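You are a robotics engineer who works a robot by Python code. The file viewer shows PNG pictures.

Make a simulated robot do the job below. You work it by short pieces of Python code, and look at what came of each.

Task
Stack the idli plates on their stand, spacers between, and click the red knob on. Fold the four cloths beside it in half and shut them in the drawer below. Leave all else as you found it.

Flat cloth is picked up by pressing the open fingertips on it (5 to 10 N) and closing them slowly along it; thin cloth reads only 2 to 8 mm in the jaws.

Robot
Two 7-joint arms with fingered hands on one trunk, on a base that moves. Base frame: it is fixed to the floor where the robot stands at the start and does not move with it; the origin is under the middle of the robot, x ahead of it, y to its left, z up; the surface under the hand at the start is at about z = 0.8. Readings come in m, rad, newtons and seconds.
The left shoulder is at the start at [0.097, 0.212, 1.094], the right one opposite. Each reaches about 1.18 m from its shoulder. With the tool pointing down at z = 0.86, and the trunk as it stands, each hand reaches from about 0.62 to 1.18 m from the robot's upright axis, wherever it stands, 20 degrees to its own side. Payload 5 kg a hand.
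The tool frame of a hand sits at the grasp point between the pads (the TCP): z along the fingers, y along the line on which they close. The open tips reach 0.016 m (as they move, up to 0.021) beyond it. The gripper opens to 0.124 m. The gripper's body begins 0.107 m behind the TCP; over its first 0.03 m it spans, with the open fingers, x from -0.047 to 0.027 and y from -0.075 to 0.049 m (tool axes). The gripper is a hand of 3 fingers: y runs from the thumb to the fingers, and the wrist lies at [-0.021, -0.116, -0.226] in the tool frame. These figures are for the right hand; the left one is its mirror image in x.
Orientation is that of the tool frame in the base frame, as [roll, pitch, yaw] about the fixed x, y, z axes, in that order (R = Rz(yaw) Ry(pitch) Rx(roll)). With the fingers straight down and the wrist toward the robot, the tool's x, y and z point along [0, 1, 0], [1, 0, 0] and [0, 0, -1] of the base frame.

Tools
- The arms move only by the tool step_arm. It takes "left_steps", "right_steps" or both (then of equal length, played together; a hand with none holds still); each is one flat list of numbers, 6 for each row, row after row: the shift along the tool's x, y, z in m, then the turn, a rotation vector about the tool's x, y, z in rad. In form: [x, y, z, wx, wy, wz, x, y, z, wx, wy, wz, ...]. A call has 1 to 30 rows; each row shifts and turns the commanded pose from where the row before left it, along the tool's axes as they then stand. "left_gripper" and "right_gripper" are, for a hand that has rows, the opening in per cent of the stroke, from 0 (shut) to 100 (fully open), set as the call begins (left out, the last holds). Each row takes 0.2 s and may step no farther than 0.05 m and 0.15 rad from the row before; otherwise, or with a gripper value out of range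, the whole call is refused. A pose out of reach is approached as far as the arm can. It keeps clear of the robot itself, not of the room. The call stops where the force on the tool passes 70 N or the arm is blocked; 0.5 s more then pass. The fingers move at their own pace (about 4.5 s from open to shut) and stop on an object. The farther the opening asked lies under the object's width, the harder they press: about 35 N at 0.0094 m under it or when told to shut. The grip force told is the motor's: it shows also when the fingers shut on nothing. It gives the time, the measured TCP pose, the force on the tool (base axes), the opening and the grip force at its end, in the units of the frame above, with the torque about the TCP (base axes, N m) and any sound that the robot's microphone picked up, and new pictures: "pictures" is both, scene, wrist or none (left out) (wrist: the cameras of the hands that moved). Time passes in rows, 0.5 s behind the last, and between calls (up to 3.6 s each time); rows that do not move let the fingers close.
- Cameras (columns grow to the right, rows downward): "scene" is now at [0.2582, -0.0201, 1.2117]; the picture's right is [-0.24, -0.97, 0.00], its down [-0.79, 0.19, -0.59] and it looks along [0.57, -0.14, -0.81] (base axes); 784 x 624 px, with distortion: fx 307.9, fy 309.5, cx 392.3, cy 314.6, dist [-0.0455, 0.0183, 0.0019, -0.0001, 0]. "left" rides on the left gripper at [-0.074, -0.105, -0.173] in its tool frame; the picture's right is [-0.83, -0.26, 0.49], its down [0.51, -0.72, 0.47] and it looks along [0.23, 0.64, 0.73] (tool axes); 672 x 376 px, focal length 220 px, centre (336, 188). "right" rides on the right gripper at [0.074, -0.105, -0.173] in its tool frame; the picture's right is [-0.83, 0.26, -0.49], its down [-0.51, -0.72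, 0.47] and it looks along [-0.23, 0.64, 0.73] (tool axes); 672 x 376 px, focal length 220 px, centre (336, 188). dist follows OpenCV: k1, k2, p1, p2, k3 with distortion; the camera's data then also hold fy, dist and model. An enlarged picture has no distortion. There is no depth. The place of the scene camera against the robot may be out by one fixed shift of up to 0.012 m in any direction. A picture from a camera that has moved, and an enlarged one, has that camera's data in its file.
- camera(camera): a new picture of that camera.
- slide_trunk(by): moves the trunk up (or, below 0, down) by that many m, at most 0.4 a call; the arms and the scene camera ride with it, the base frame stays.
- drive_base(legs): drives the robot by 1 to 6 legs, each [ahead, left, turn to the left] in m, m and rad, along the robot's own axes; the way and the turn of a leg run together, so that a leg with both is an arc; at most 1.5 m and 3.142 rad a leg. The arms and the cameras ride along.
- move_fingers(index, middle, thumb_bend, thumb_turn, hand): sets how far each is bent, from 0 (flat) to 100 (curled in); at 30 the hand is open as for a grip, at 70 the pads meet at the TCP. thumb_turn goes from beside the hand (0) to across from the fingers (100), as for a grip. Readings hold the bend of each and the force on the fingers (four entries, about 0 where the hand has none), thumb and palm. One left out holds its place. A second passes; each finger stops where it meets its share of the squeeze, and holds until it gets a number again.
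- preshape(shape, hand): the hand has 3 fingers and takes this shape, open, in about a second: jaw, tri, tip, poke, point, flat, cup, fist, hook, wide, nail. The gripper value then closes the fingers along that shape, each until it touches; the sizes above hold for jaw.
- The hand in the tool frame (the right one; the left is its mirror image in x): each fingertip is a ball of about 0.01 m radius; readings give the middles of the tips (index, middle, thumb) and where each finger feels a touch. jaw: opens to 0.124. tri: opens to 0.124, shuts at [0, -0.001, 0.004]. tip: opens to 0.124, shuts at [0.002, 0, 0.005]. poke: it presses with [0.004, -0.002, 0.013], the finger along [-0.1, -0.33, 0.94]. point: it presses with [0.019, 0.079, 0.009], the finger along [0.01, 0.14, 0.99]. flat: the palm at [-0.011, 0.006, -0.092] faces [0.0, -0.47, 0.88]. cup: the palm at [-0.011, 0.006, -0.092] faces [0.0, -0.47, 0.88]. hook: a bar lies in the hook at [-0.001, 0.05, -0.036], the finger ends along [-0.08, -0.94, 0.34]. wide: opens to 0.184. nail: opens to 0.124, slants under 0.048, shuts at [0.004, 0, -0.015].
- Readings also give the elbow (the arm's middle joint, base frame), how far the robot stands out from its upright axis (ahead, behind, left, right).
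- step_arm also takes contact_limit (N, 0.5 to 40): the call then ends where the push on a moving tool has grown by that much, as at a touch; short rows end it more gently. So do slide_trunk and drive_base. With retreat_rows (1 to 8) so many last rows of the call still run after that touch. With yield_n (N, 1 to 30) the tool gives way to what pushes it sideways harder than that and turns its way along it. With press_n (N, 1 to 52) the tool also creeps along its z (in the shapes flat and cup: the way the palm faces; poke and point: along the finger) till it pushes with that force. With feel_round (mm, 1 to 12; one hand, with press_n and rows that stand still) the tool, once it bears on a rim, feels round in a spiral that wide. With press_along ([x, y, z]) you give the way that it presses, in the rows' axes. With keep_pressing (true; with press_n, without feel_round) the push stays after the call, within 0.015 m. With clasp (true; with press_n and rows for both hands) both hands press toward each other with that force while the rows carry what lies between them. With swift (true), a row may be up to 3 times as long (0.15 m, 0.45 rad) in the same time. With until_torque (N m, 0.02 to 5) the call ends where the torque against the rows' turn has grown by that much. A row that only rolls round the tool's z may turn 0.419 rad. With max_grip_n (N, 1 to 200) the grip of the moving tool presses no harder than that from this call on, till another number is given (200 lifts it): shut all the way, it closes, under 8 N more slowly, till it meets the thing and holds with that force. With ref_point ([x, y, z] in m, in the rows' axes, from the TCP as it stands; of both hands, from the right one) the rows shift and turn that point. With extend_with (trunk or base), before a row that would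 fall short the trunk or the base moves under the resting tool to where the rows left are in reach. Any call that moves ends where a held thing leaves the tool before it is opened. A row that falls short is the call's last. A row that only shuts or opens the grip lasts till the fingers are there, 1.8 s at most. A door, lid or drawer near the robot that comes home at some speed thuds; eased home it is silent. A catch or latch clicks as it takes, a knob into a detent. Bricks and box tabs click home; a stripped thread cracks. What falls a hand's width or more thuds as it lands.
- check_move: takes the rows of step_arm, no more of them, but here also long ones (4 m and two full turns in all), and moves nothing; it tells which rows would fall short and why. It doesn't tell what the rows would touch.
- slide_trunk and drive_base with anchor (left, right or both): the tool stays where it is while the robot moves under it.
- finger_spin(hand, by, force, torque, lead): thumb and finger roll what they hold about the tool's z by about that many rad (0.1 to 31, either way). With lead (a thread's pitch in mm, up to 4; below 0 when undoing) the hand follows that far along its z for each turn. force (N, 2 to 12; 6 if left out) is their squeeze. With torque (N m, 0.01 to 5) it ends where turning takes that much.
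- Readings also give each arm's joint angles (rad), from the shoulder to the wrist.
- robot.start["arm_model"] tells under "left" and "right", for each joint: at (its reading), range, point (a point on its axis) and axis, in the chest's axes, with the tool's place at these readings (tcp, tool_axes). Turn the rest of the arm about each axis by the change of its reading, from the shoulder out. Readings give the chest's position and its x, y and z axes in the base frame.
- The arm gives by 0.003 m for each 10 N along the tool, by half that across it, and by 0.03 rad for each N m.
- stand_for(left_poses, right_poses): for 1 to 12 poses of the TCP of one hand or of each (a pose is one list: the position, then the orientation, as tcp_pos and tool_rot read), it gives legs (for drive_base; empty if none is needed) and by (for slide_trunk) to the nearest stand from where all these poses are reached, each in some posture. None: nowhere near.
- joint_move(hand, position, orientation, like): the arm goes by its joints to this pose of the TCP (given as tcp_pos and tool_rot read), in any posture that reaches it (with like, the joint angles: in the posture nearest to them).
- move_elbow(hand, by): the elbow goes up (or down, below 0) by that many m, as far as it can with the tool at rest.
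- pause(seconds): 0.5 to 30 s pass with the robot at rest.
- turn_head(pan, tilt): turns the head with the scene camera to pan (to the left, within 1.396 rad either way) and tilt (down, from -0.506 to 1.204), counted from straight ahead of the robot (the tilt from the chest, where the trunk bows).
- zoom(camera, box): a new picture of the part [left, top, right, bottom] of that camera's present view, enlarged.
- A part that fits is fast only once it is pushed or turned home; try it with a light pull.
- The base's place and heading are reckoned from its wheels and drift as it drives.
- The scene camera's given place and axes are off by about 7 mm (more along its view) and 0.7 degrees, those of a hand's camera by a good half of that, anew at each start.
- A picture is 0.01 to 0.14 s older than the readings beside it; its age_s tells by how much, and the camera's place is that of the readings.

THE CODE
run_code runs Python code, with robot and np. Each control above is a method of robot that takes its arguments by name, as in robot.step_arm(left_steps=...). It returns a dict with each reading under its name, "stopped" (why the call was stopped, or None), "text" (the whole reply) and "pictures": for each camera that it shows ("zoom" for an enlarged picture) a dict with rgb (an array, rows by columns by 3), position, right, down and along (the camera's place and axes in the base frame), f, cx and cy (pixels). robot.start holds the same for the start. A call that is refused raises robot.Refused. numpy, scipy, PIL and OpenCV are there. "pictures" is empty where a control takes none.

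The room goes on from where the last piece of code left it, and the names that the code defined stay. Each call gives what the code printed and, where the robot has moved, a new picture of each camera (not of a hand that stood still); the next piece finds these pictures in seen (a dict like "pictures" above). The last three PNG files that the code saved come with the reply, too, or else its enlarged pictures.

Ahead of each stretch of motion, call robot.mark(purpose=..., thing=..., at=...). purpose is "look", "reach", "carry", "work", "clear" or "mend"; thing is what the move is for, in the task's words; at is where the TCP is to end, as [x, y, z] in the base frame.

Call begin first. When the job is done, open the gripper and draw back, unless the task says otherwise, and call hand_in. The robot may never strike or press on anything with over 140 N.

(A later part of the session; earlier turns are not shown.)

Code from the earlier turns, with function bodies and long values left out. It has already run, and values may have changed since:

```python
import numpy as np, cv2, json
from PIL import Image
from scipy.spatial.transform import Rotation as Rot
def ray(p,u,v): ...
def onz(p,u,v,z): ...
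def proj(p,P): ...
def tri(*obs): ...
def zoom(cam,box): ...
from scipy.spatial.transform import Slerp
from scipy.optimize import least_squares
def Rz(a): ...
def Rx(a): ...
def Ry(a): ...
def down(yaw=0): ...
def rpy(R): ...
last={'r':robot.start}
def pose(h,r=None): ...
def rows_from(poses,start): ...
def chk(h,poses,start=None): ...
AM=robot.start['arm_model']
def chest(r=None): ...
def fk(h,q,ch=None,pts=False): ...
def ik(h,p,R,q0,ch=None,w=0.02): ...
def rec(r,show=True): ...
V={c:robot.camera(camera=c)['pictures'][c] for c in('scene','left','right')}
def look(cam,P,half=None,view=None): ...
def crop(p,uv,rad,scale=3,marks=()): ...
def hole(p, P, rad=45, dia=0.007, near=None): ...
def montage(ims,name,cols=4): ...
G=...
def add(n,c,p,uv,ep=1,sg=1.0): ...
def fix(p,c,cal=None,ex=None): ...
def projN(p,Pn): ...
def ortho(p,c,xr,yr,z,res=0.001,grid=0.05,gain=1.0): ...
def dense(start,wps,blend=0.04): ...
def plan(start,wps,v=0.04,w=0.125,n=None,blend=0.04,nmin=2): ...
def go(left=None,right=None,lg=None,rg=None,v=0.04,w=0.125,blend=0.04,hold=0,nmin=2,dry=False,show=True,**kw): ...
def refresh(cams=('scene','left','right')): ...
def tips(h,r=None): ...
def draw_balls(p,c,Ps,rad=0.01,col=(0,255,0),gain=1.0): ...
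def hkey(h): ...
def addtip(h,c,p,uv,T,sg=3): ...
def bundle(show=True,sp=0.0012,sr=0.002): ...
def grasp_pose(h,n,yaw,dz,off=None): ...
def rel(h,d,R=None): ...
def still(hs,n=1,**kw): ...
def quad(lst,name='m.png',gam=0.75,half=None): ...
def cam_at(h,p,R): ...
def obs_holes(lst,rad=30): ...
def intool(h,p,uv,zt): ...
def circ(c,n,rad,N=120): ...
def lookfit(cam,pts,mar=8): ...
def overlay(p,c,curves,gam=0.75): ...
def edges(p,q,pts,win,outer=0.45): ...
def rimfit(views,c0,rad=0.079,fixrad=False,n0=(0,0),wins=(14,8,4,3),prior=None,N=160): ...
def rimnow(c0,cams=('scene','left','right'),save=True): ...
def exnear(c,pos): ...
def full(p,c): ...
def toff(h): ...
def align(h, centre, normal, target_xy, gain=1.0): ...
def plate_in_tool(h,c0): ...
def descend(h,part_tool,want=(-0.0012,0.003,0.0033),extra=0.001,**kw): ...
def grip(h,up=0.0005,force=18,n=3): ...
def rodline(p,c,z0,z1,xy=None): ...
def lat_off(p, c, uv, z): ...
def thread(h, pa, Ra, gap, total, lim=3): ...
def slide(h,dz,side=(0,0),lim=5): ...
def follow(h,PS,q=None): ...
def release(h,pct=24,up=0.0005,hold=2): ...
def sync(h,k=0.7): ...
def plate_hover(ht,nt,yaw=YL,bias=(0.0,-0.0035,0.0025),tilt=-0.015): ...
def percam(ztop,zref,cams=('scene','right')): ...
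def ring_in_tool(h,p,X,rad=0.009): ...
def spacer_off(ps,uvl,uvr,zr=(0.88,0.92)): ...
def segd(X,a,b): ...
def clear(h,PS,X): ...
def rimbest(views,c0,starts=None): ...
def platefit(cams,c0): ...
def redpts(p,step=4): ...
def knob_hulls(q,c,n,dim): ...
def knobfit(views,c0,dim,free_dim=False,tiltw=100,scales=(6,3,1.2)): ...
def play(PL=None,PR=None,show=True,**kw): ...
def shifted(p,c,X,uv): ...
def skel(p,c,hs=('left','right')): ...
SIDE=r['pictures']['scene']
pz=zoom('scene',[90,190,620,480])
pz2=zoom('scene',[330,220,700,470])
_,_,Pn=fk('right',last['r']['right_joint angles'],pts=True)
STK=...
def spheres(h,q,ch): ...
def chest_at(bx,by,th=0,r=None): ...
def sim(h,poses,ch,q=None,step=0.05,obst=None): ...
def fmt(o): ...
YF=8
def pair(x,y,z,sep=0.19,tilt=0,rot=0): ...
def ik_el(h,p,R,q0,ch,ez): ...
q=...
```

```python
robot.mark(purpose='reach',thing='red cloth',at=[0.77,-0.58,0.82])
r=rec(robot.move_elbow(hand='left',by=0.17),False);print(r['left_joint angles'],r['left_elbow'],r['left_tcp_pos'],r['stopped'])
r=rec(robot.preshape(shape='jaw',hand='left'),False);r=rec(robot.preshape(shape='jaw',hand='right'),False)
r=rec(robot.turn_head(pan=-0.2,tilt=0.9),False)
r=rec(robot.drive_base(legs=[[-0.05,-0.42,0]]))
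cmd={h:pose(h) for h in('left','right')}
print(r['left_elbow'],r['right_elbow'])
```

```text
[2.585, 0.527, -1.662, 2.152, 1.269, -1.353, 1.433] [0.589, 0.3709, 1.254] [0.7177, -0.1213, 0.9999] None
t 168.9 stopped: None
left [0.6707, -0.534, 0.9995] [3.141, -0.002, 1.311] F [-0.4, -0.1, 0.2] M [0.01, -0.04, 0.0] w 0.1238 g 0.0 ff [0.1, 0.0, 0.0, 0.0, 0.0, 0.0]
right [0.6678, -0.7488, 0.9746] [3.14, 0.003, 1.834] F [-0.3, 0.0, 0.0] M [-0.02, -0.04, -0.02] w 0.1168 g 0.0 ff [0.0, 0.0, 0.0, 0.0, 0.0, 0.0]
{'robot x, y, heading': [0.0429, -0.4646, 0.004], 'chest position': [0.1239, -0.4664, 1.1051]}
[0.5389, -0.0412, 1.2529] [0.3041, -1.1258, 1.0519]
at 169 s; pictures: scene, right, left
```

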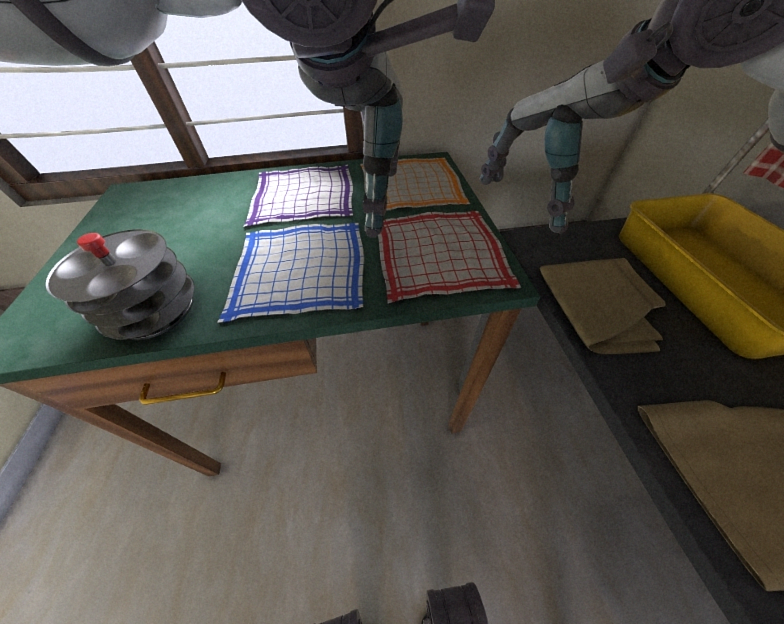

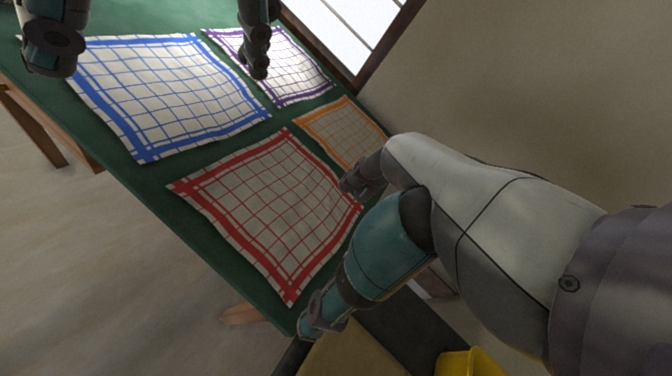

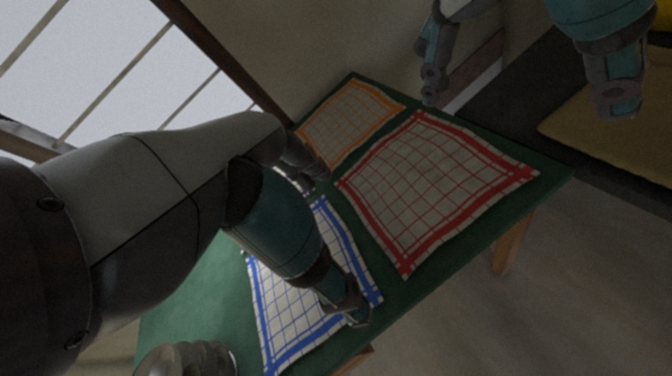

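```python
def exnear(c,pos): return np.zeros(6)
def bright(im,g=None):
    f=(im/255.)**0.8;f=f/max(np.percentile(f,99.3),0.2);return (np.clip(f,0,1)*255).astype(np.uint8)
def topview(c,xr,yr,z=0.804,res=0.0006,grid=0.05):
    pts=np.array([[x,y,z] for x in np.linspace(*xr,5) for y in np.linspace(*yr,5)])
    v=V[c];u,w=projN(full(v,c),pts);H,W=v['rgb'].shape[:2];ok=u>-5000
    p=zoom(c,[max(u[ok].min()-3,0),max(w[ok].min()-3,0),min(u[ok].max()+3,W),min(w[ok].max()+3,H)])
    q=full(p,c);q['rgb']=bright(p['rgb'])
    xs=np.arange(xr[1],xr[0],-res);ys=np.arange(yr[1],yr[0],-res);X,Y=np.meshgrid(xs,ys,indexing='ij')
    u,w=projN(q,np.stack([X,Y,np.full_like(X,z)],-1))
    o=cv2.remap(q['rgb'],u.astype(np.float32),w.astype(np.float32),cv2.INTER_LINEAR);o2=o.copy()
    gx=np.arange(np.ceil(xr[0]/grid)*grid,xr[1],grid);gy=np.arange(np.ceil(yr[0]/grid)*grid,yr[1],grid)
    for x in gx: i=int(round((xr[1]-x)/res));cv2.line(o2,(0,i),(o.shape[1],i),(0,255,255),1)
    for y in gy: j=int(round((yr[1]-y)/res));cv2.line(o2,(j,0),(j,o.shape[0]),(0,255,255),1)
    o=cv2.addWeighted(o,0.65,o2,0.35,0)
    for x in gx: cv2.putText(o,'%.2f'%x,(0,int(round((xr[1]-x)/res))-2),0,0.4,(255,255,0),1)
    for y in gy: cv2.putText(o,'%.2f'%y,(int(round((yr[1]-y)/res))+2,10),0,0.4,(255,255,0),1)
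    cv2.putText(o,c,(o.shape[1]-50,o.shape[0]-6),0,0.45,(255,255,0),1)
    return o
refresh()
montage([topview(c,(0.61,0.94),(-0.84,-0.51),res=0.00066) for c in('scene','left','right')],'m.png',3)
```

```text
at 171 s; pictures: m.png
```

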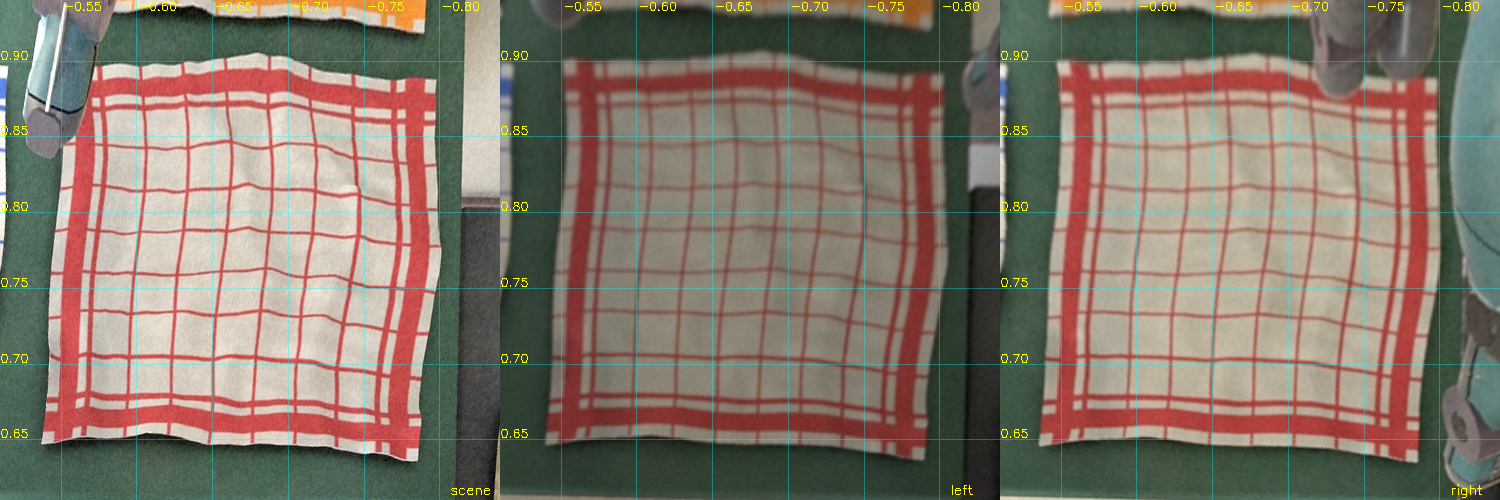

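```python
TO={'left':np.array([0.002,-0.003,0.001]),'right':np.array([-0.001,0.003,-0.001])}
def both(x,y,z,sep=0.19,tilt=0,rot=0):
    a,b=pair(x,y,z,sep,tilt,rot);return (a[0]-TO['left'],a[1]),(b[0]-TO['right'],b[1])
def go2(W,**kw): return go([w[0] for w in W],[w[1] for w in W],**kw)
def armclear(r=None,obst=None):
    r=r or last['r'];obst=STK if obst is None else obst
    return {h:round(min(np.linalg.norm(obst-c,axis=1).min()-r_ for c,r_ in spheres(h,r[h+'_joint angles'],chest(r))[0]),3) for h in('left','right')}
cx,cy,rot=0.767,-0.668,-2.7
W=[both(cx,cy,0.87,rot=rot),both(cx,cy,0.828,rot=rot)]
go2(W,dry=True)
robot.mark(purpose='reach',thing='red cloth',at=W[-1][0][0].tolist())
r=go2(W,lg=42,rg=42,v=0.022);print(armclear())
sync('left');sync('right')
def press(n=4,f=7,**kw):
    r=rec(robot.step_arm(left_steps=[0.0]*6*n,right_steps=[0.0]*6*n,press_n=f,**kw))
    for h in('left','right'): print(h,r.get(h+'_touch'),r[h+'_fingertips'])
    return r
r=press(4)
```

```text
7 ['every row is in reach', 'left fingertips at the last pose, as now bent (base frame): [[0.838, -0.59, 0.823], [0.843, -0.568, 0.822], [0.699, -0.556, 0.825]]']
t 176.2 stopped: None
left [0.7696, -0.5688, 0.8267] [-3.138, 0.0, 1.382] F [-0.1, 0.1, 0.3] M [-0.02, 0.0, 0.0] w 0.0512 g 0.1 ff [0.0, 0.1, 0.1, 0.1, 0.0, 0.0]
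right [0.7639, -0.7649, 0.8295] [-3.137, 0.005, 1.665] F [-0.4, 0.0, 0.4] M [-0.02, -0.04, -0.01] w 0.0521 g 0.0 ff [0.1, 0.0, 0.0, 0.0, 0.0, 0.0]
{"left joints allow a turn about the tool's z of": [4.014, -1.92], "right joints allow a turn about the tool's z of": [5.585, -0.524], 'robot x, y, heading': [0.043, -0.4644, 0.004], 'chest position': [0.1241, -0.465, 1.1059]}
  left rows 12 err [ 0.0001  0.0013 -0.0003] [ 0.0007  0.0035 -0.002 ] q [2.342, 0.393, -1.827, 1.913, 0.974, -1.225, 1.497] elbow [0.59, -0.1002, 1.1521]
  right rows 12 err [0.0004 0.001  0.0005] [-0.0054  0.0041  0.0017] q [1.618, 1.157, -0.974, 2.089, -2.185, 1.267, -2.349] elbow [0.338, -1.102, 0.992]
{'left': np.float64(0.147), 'right': np.float64(0.476)}
t 177.4 stopped: None
left [0.7698, -0.5685, 0.8156] [-3.138, 0.0, 1.384] F [-0.3, 0.3, 0.8] M [-0.03, 0.01, -0.01] w 0.0512 g 0.0 ff [0.1, 0.0, 0.1, 0.0, 0.1, 0.1]
right [0.7642, -0.7647, 0.8182] [-3.139, 0.005, 1.665] F [-0.1, 0.6, 0.1] M [-0.11, -0.02, -0.06] w 0.0521 g 0.1 ff [0.0, 0.1, 0.0, 0.0, 0.1, 0.0]
{"left joints allow a turn about the tool's z of": [4.014, -1.92], "right joints allow a turn about the tool's z of": [5.585, -0.524], 'robot x, y, heading': [0.043, -0.4643, 0.004], 'chest position': [0.1239, -0.4649, 1.1059]}
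left None [[-0.008, 0.0343, 0.0051], [0.0163, 0.0367, 0.0054], [-0.0005, -0.0366, 0.0043]]
right None [[0.0079, 0.0358, 0.0051], [-0.0156, 0.036, 0.0048], [0.001, -0.0374, 0.0038]]
at 177 s; pictures: scene, right, left
```

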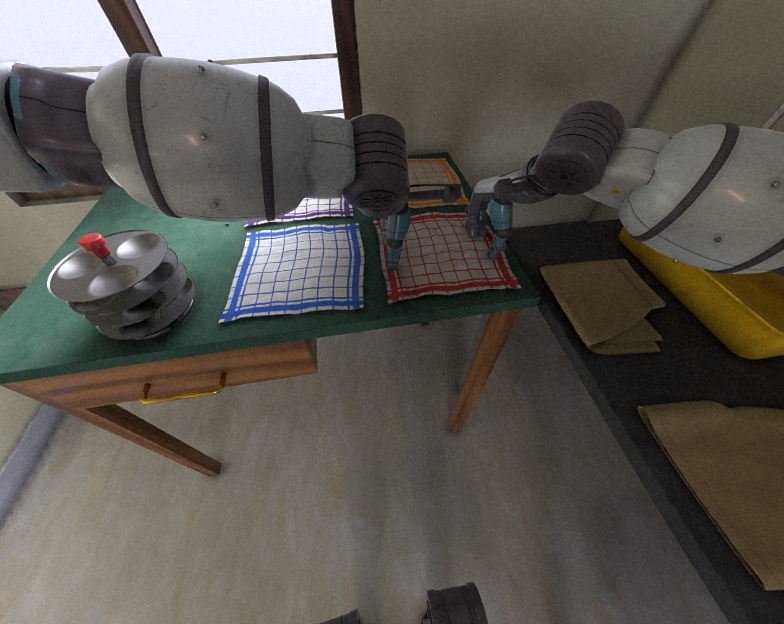

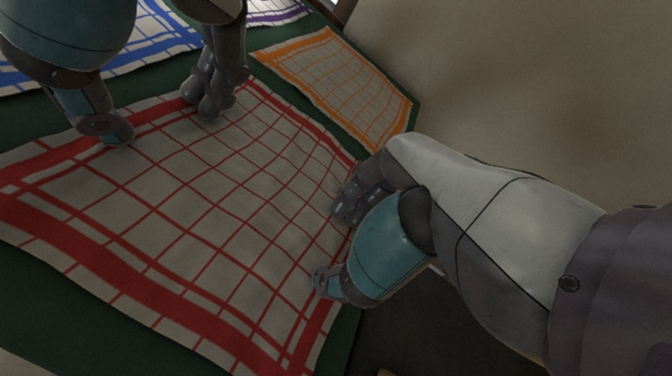

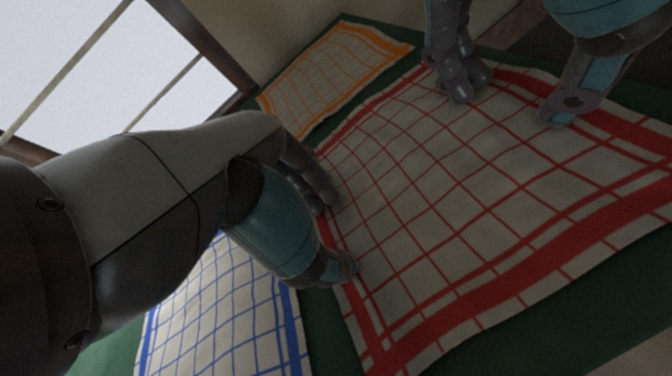

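```python
r=press(6)
```

```text
t 179.1 stopped: None
left [0.7696, -0.5685, 0.8153] [3.14, 0.0, 1.384] F [-0.4, 0.9, 7.6] M [-0.09, -0.26, 0.02] w 0.0518 g 0.1 ff [2.3, 0.0, 0.1, 0.1, 0.1, 0.0]
right [0.7633, -0.7645, 0.8175] [3.138, 0.003, 1.663] F [0.7, 0.5, 7.2] M [-0.03, 0.2, -0.04] w 0.0515 g 0.1 ff [0.1, 0.0, 0.0, 0.0, 0.9, 0.0]
{"left joints allow a turn about the tool's z of": [4.014, -1.92], "right joints allow a turn about the tool's z of": [5.585, -0.524], 'robot x, y, heading': [0.043, -0.4643, 0.004], 'chest position': [0.1227, -0.4647, 1.1061]}
left [[-0.0136, 0.0375, 0.0163], None, None] [[-0.0088, 0.035, 0.005], [0.0163, 0.0367, 0.0054], [0.0001, -0.0367, 0.0022]]
right [None, None, [0.005, -0.0415, 0.0161]] [[0.0094, 0.0343, 0.0049], [-0.0156, 0.036, 0.0048], [-0.0002, -0.0358, 0.0031]]
at 179 s; pictures: scene
```

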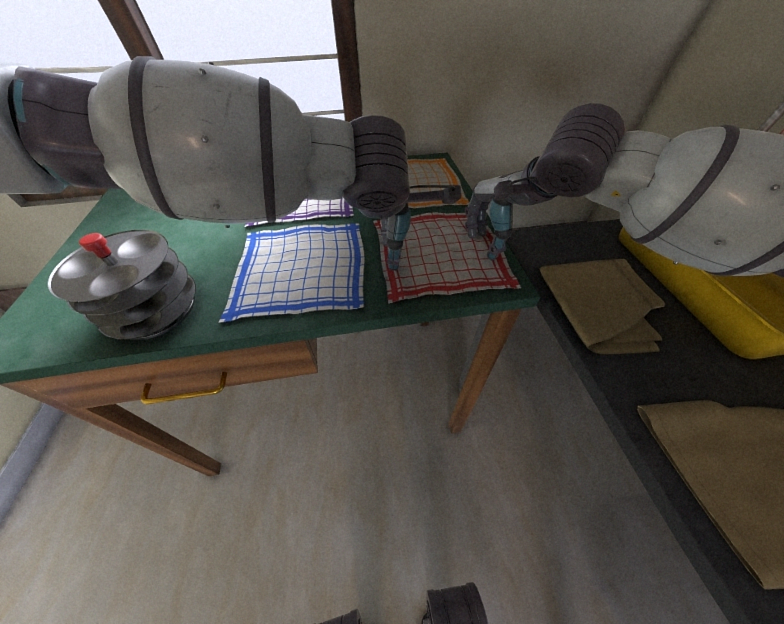

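```python
def bal(r=None):
    r=r or last['r'];o={}
    for h in('left','right'):
        F=np.array(r[h+'_force']);M=np.array(r[h+'_moment']);R=pose(h,r)[1]
        Mt=R.T@(M-np.cross(R@np.array([0,0,0.016]),F));o[h]=round(-Mt[0]/max(F[2],1),4)
    return o
print(bal())
r=rec(robot.step_arm(left_steps=[0,0,0,-0.018,0,0]+[0.0]*12,right_steps=[0,0,0,0.007,0,0]+[0.0]*12,press_n=8))
print(bal(),r.get('left_touch'),r.get('right_touch'))
```

```text
{'left': np.float64(0.037), 'right': np.float64(-0.0298)}
t 180.2 stopped: None
left [0.7687, -0.5694, 0.816] [3.133, 0.005, 1.384] F [0.5, 0.4, 9.7] M [0.02, 0.38, -0.02] w 0.0504 g 0.0 ff [0.0, 0.1, 0.0, 0.1, 7.0, 0.0]
right [0.7634, -0.7642, 0.8172] [-3.14, 0.002, 1.665] F [0.0, -0.7, 8.3] M [-0.04, -0.14, -0.02] w 0.0529 g 0.0 ff [2.9, 0.0, 0.1, 0.0, 1.6, 0.0]
{"left joints allow a turn about the tool's z of": [4.014, -1.745], "right joints allow a turn about the tool's z of": [5.585, -0.524], 'robot x, y, heading': [0.043, -0.4644, 0.004], 'chest position': [0.1225, -0.4648, 1.1061]}
{'left': np.float64(-0.0397), 'right': np.float64(0.0165)} [None, None, [-0.0042, -0.0411, 0.0154]] [[0.0134, 0.0375, 0.0165], None, [0.005, -0.0427, 0.0156]]
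at 180 s; pictures: scene
```

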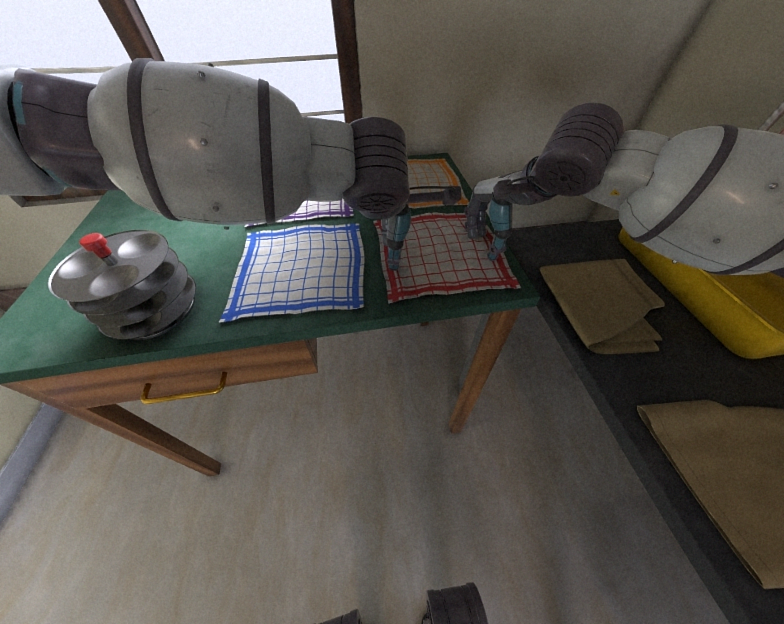

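```python
robot.mark(purpose='work',thing='red cloth',at=pose('left')[0].tolist())
r=rec(robot.step_arm(left_steps=[0,0,0,0.009,0,0]+[0.0]*6*12,right_steps=[0,0,0,-0.002,0,0]+[0.0]*6*12,press_n=7,left_gripper=0,right_gripper=0))
print(r.get('left_touch'),r.get('right_touch'),r['left_fingertips'],r['right_fingertips'])
refresh();c0=np.array([cx,cy,0.81])
montage([bright(look('scene',c0,half=90)['rgb'])[100:520],bright(look('left',pose('right')[0],half=110)['rgb']),bright(look('right',pose('left')[0],half=130)['rgb'])],'m.png',2)
```

```text
t 183.3 stopped: None
left [0.7688, -0.5687, 0.8145] [3.129, 0.007, 1.384] F [-0.8, 2.2, 7.7] M [-0.1, -0.05, 0.0] w 0.0 g 35.1 ff [0.1, 0.0, 0.1, 0.0, 0.0, 0.0]
right [0.7625, -0.7644, 0.8182] [-3.133, 0.0, 1.665] F [-3.3, 0.1, 5.9] M [-0.02, 0.16, 0.0] w 0.0168 g 7.1 ff [0.0, 0.0, 0.1, 0.1, 5.3, 0.1]
{"left joints allow a turn about the tool's z of": [4.014, -1.745], "right joints allow a turn about the tool's z of": [5.585, -0.524], 'robot x, y, heading': [0.0429, -0.4643, 0.004], 'chest position': [0.1224, -0.4646, 1.1061]}
None [None, None, [0.0039, -0.0145, 0.0163]] [[-0.008, 0.0021, 0.0045], [0.0158, -0.0049, 0.0009], [-0.0003, -0.0073, 0.0004]] [[0.0095, 0.0264, 0.0043], [-0.0164, 0.0336, 0.0045], [0.0006, -0.0098, 0.005]]
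at 184 s; pictures: scene, right, left, m.png
```

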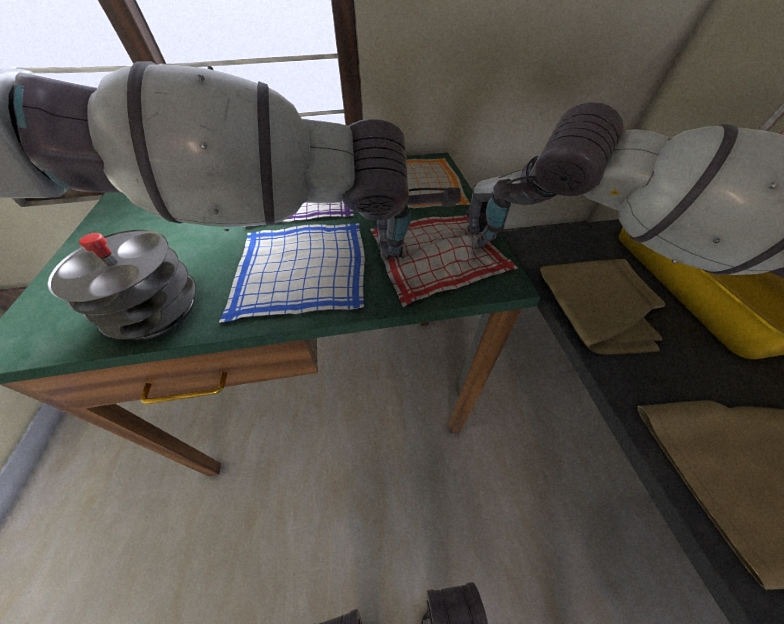

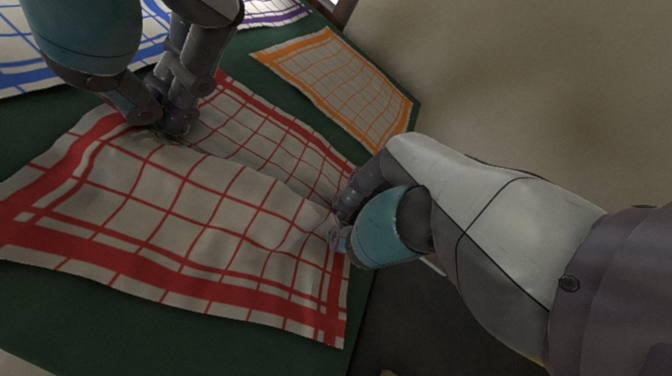

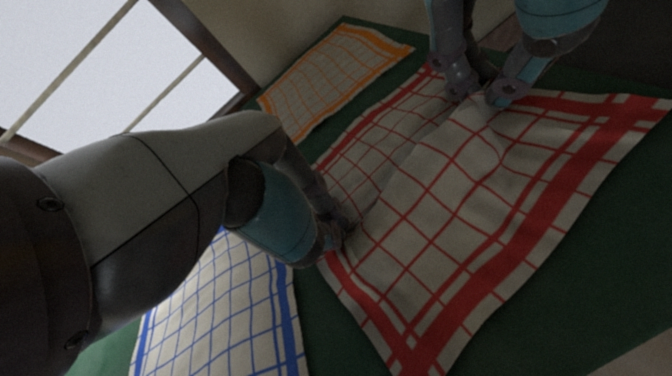

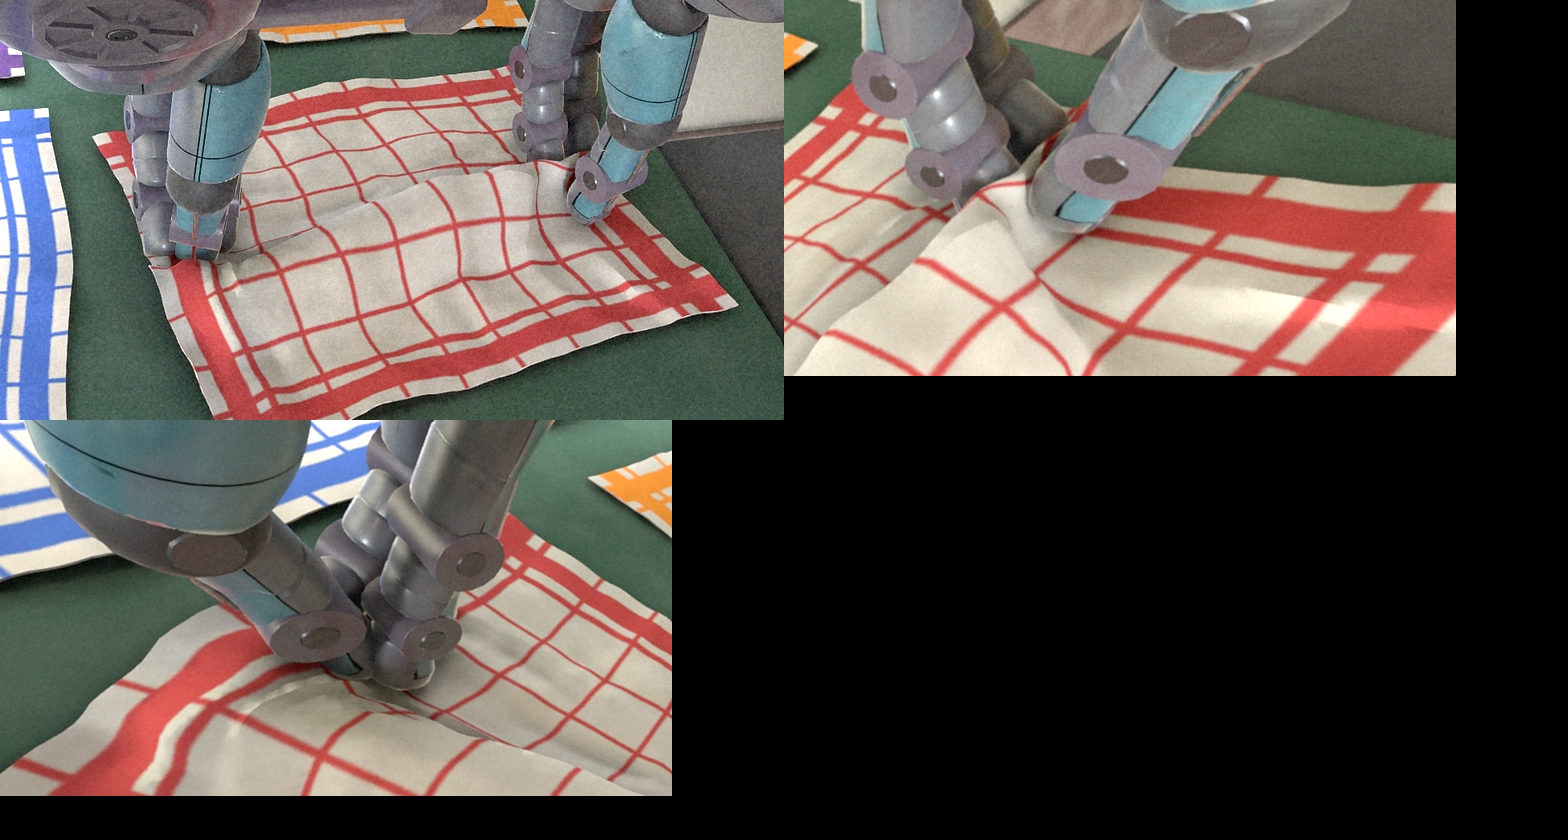

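```python
rr=robot.camera(camera='right');print(rr['text'])
refresh()
a=look('right',pose('left')[0]-[0,0,0.008],half=56);b=look('left',pose('left')[0]-[0,0,0.008],half=70);c=look('scene',pose('left')[0]-[0,0,0.008],half=60);d=look('right',pose('right')[0]-[0,0,0.008],half=70)
montage([bright(a['rgb']),bright(b['rgb']),bright(c['rgb'])[127:503,56:728],bright(d['rgb'])],'m.png',2)
```

```text
taken
at 184 s; pictures: m.png
```

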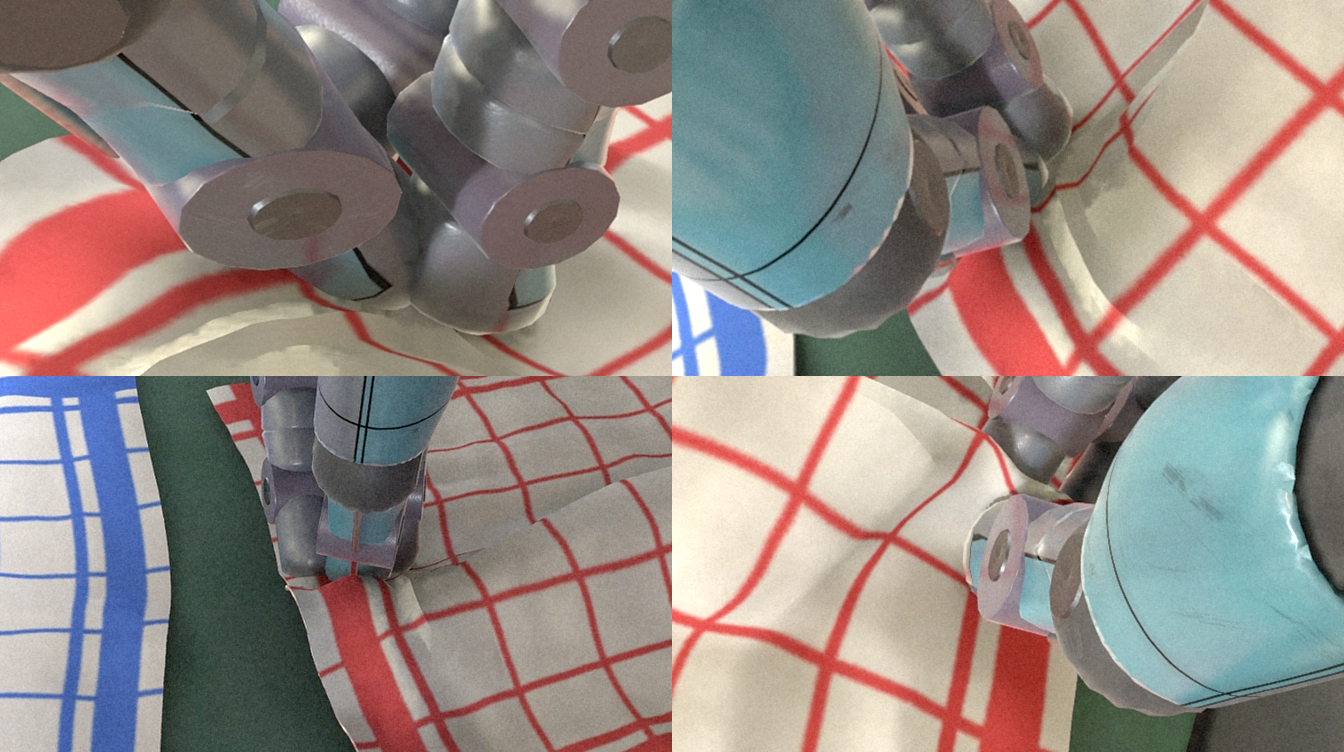

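```python
r=rec(robot.step_arm(right_steps=[0.0]*6*6,press_n=4,right_gripper=0))
print(r.get('right_touch'),r['right_fingertips'],r['right_bend'],r['left_fingertips'],r['left_bend'])
refresh()
a=look('left',pose('right')[0]-[0,0,0.008],half=70);d=look('right',pose('right')[0]-[0,0,0.008],half=70)
montage([bright(a['rgb']),bright(d['rgb'])],'m.png',2)
montage([topview(c,(0.61,0.94),(-0.84,-0.51),res=0.00066) for c in('scene','left','right')],'m2.png',3)
```

```text
t 185.3 stopped: None
left [0.769, -0.5686, 0.814] [3.133, 0.007, 1.384] F [-0.9, 1.8, 8.4] M [-0.01, 0.09, -0.02] w 0.0 g 35.3 ff [0.1, 0.0, 0.0, 0.1, 0.0, 0.0]
right [0.7637, -0.7641, 0.817] [-3.141, 0.0, 1.665] F [2.4, 1.6, 4.3] M [0.03, -0.16, 0.0] w 0.0134 g 18.2 ff [0.3, 0.1, 0.0, 0.0, 0.1, 0.0]
{"right joints allow a turn about the tool's z of": [5.585, -0.524], 'robot x, y, heading': [0.043, -0.4643, 0.004], 'chest position': [0.123, -0.4645, 1.1061]}
None [[0.0078, 0.0217, 0.0037], [-0.0154, 0.0253, 0.0025], [0.0002, 0.0046, -0.0008]] [62.0, 61.0, 71.0, 100.0] [[-0.0083, 0.0014, 0.0038], [0.0158, -0.0049, 0.0009], [0.0015, -0.0082, 0.0013]] [71.0, 73.0, 69.0, 100.0]
at 185 s; pictures: scene, m.png, m2.png
```

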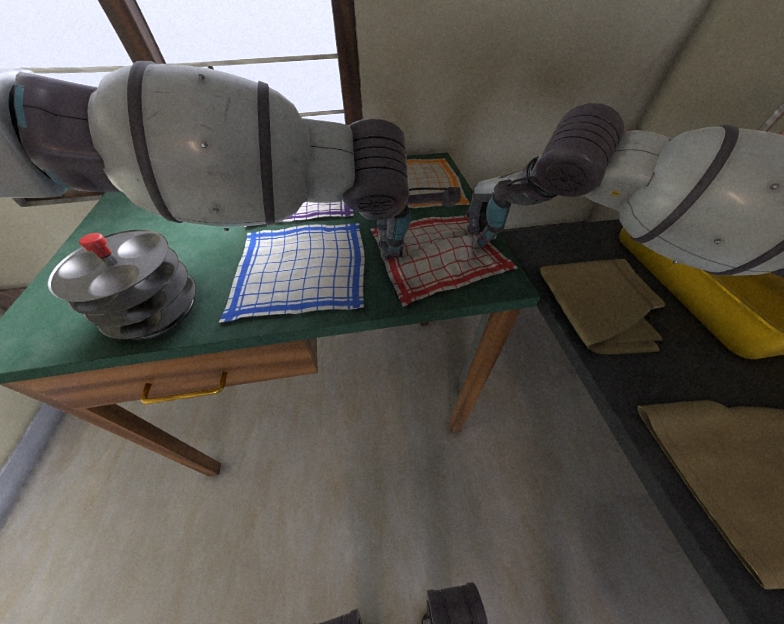

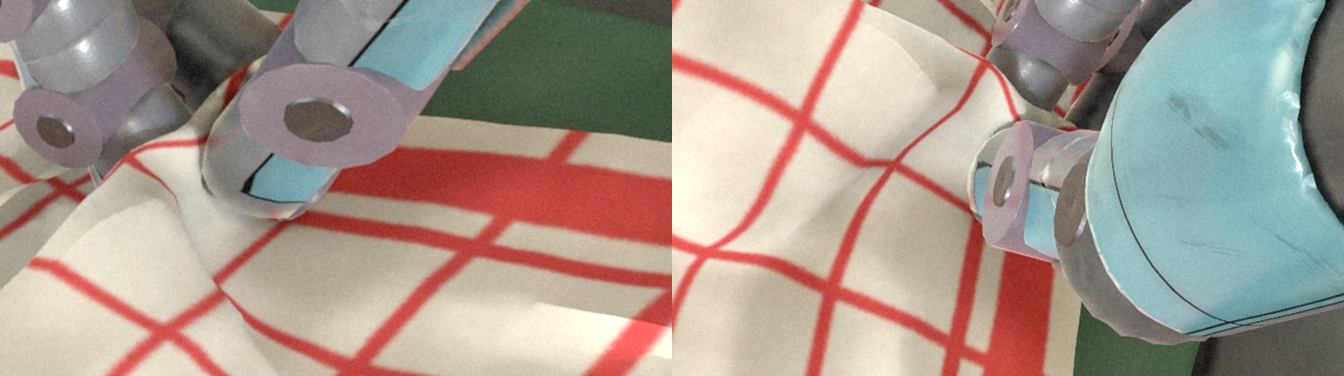

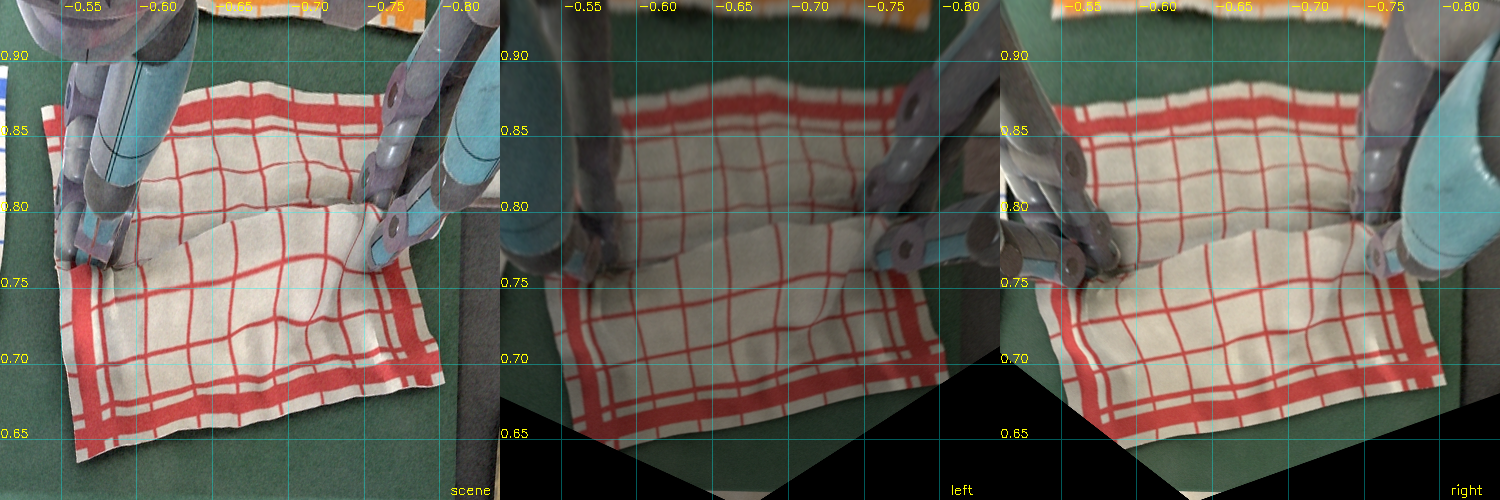

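```python
robot.mark(purpose='mend',thing='red cloth',at=[0.765,-0.572,0.845])
cmd['left']=(pose('left')[0]-[0,0,0.0035],pose('left')[1])
r=go([(pose('left')[0]+[0,0,0.028],both(cx,cy,0.8,rot=rot)[0][1])],v=0.01,lg=50,hold=2);sync('left',1)
print(r['right_fingertips'],r['right_gripper_width'],r['right_grasp_force'])
refresh()
montage([topview(c,(0.61,0.94),(-0.84,-0.51),res=0.00066) for c in('scene','left','right')],'m2.png',3)
```

```text
t 186.8 stopped: None
left [0.7693, -0.5688, 0.8417] [3.141, -0.002, 1.382] F [-0.1, 0.0, 0.0] M [-0.01, -0.01, 0.0] w 0.061 g 0.0 ff [0.0, 0.0, 0.0, 0.0, 0.0, 0.0]
right [0.7638, -0.7644, 0.817] [-3.14, -0.002, 1.665] F [1.1, 1.9, 4.0] M [0.02, -0.12, 0.01] w 0.0132 g 18.2 ff [0.1, 0.0, 0.0, 0.0, 0.1, 0.0]
{"left joints allow a turn about the tool's z of": [4.014, -1.92], 'robot x, y, heading': [0.043, -0.4643, 0.004], 'chest position': [0.1238, -0.4648, 1.1058]}
  left rows 7 err [ 0.0003 -0.0002 -0.0003] [ 0.0019 -0.001  -0.002 ] q [2.342, 0.398, -1.796, 1.916, 0.984, -1.25, 1.48] elbow [0.5889, -0.0981, 1.1531]
[[0.0078, 0.0217, 0.0037], [-0.0154, 0.0253, 0.0025], [0.0002, 0.0046, -0.0008]] 0.0132 18.2
at 187 s; pictures: scene, left, m2.png
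```

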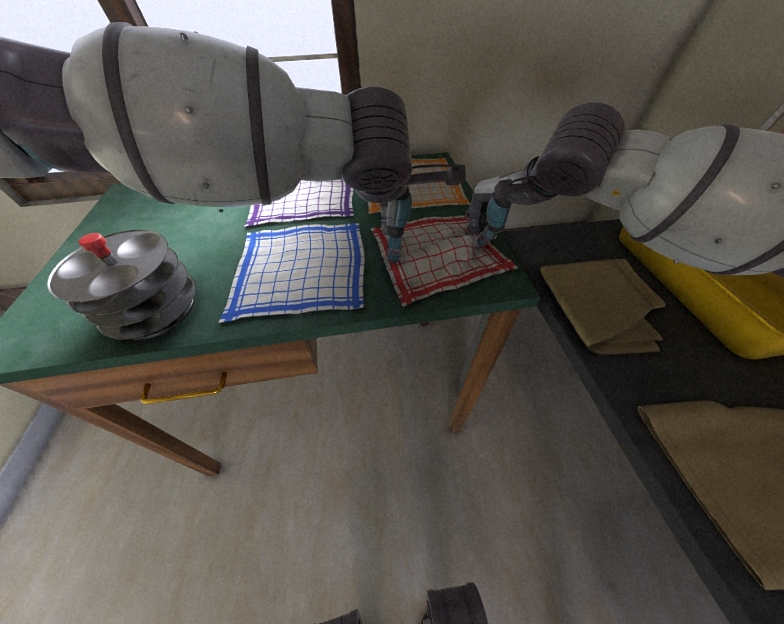

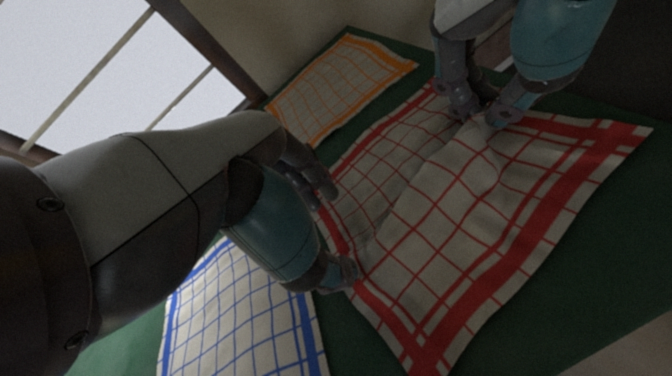

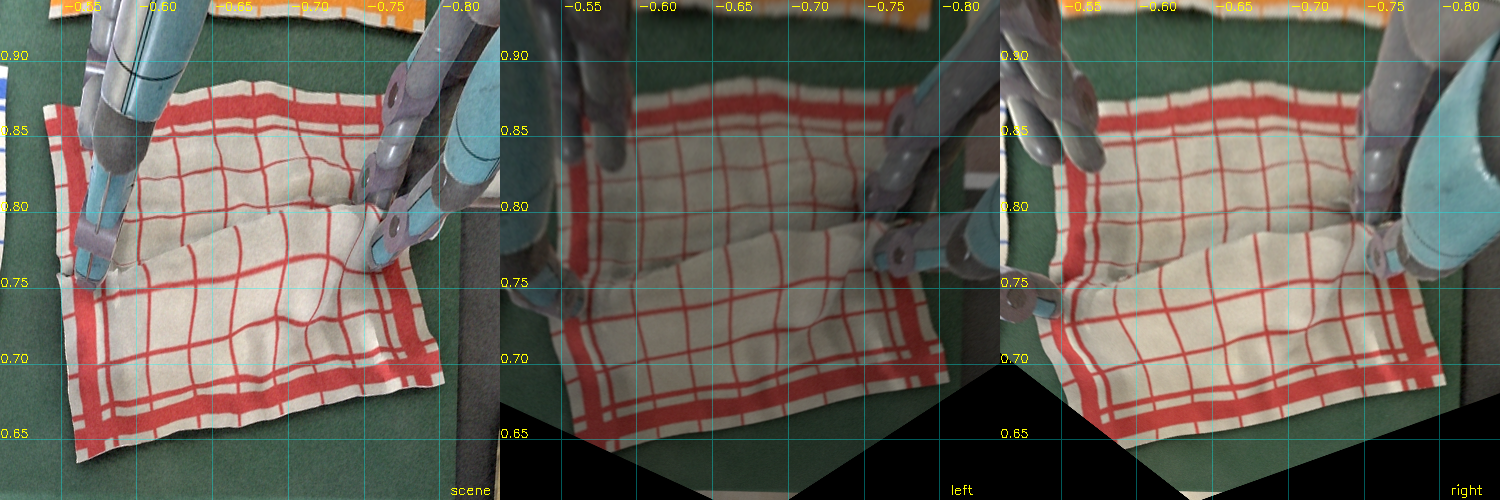

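```python
X0=np.array([0.75,-0.58,0.81])
pa_=look('right',X0,half=100);pb_=look('left',X0,half=100);pc_=look('scene',X0,half=60)
montage([bright(pa_['rgb']),bright(pb_['rgb']),bright(pc_['rgb'])],'m.png',2)
```

```text
at 187 s; pictures: m.png
```

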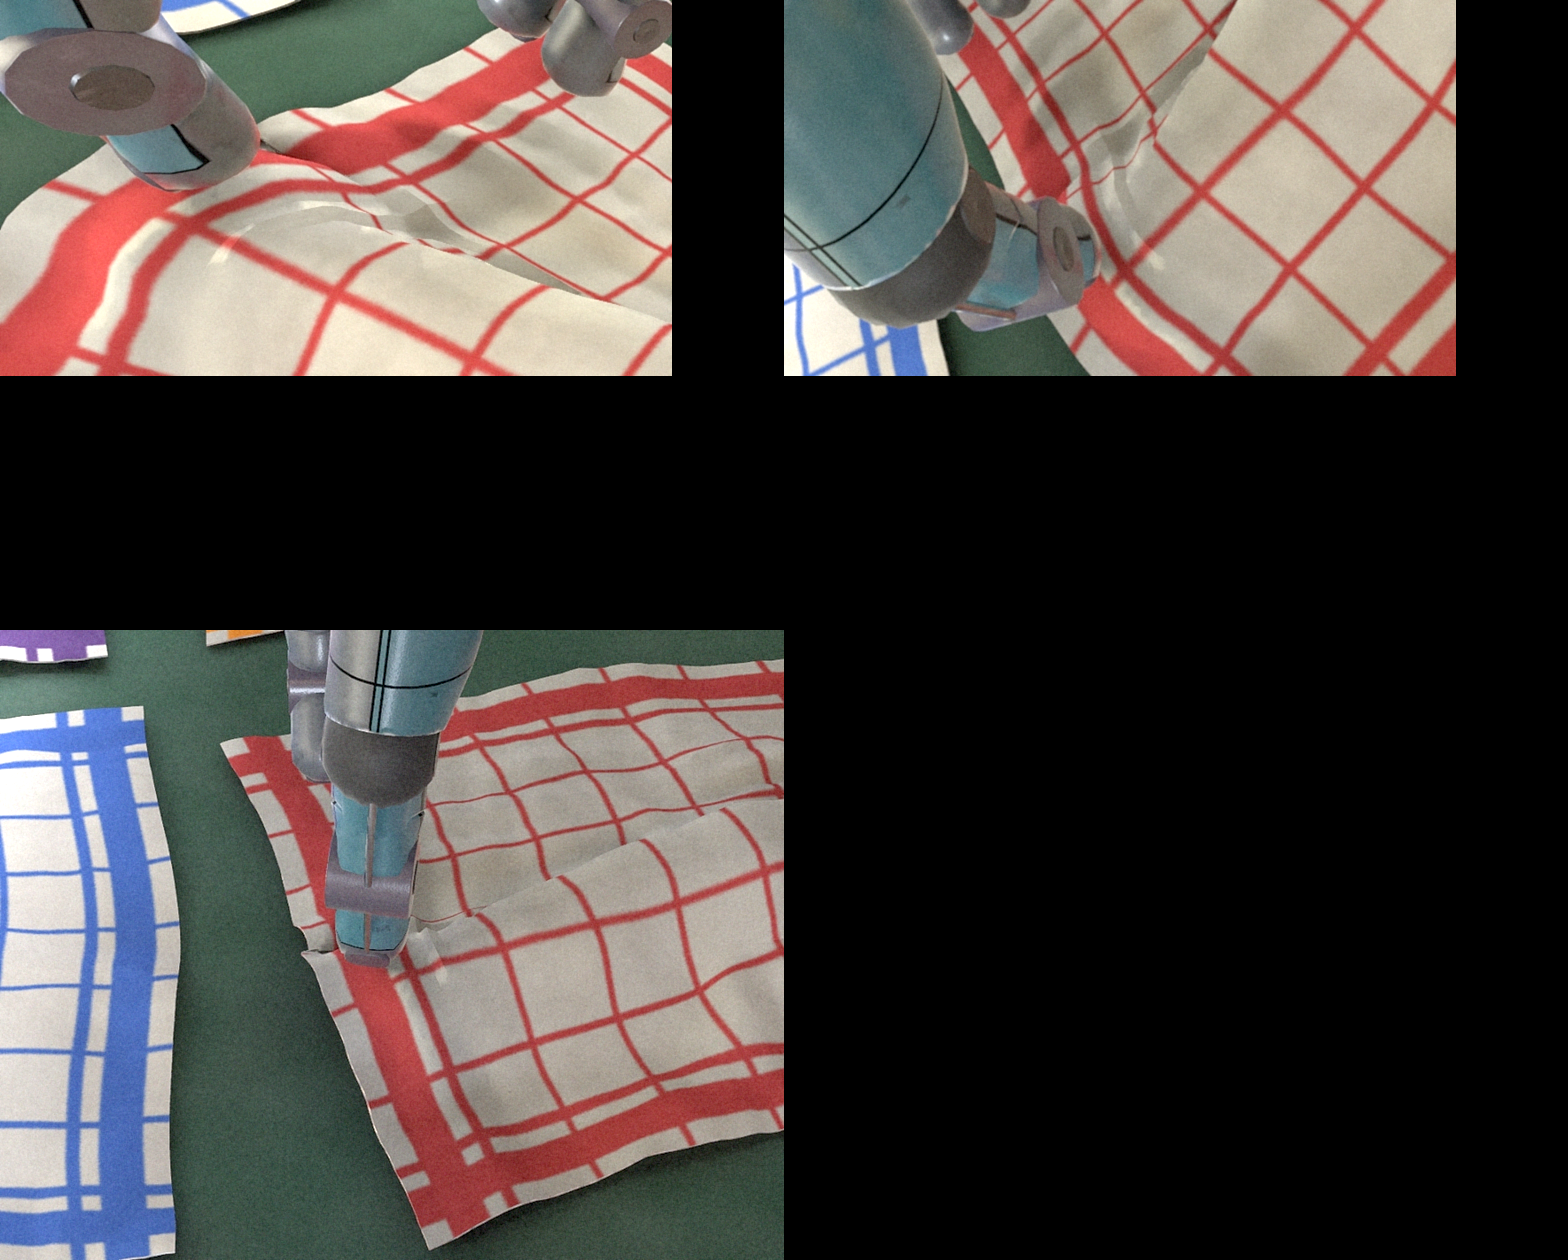

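```python
Rl=Ry(-0.45)@down(-6);pl_=np.array([0.7585,-0.579,0.8185])-TO['left']
robot.mark(purpose='mend',thing='red cloth',at=pl_.tolist())
r=go([(pl_+[-0.002,0,0.012],Rl),(pl_,Rl)],v=0.008,lg=45,show=False)
r=rec(robot.step_arm(left_steps=[0.0]*6*4,press_n=8))
print(bal(),r.get('left_touch'),r['left_fingertips'])
refresh();pa_=look('right',X0,half=100);pb_=look('left',X0,half=100)
montage([bright(pa_['rgb']),bright(pb_['rgb'])],'m.png',2)
```

```text
t 189.5 stopped: None
left [0.7561, -0.5765, 0.8153] [3.138, 0.0, 1.464] F [0.4, 0.4, 9.5] M [-0.02, 0.41, -0.03] w 0.0563 g 0.2 ff [0.0, 0.0, 0.0, 0.0, 2.0, 0.0]
right [0.7637, -0.7642, 0.8171] [-3.14, 0.0, 1.665] F [1.5, 0.7, 3.3] M [-0.02, -0.09, -0.02] w 0.0129 g 18.4 ff [0.0, 0.1, 0.1, 0.0, 0.0, 0.0]
{"left joints allow a turn about the tool's z of": [4.189, -1.745], 'robot x, y, heading': [0.043, -0.4643, 0.004], 'chest position': [0.1232, -0.4647, 1.1059]}
{'left': np.float64(-0.0433), 'right': np.float64(0.019)} [None, None, [-0.0048, -0.0435, 0.0158]] [[-0.0087, 0.037, 0.0043], [0.0148, 0.0382, 0.0042], [0.0003, -0.039, 0.0024]]
at 190 s; pictures: scene, left, m.png
```

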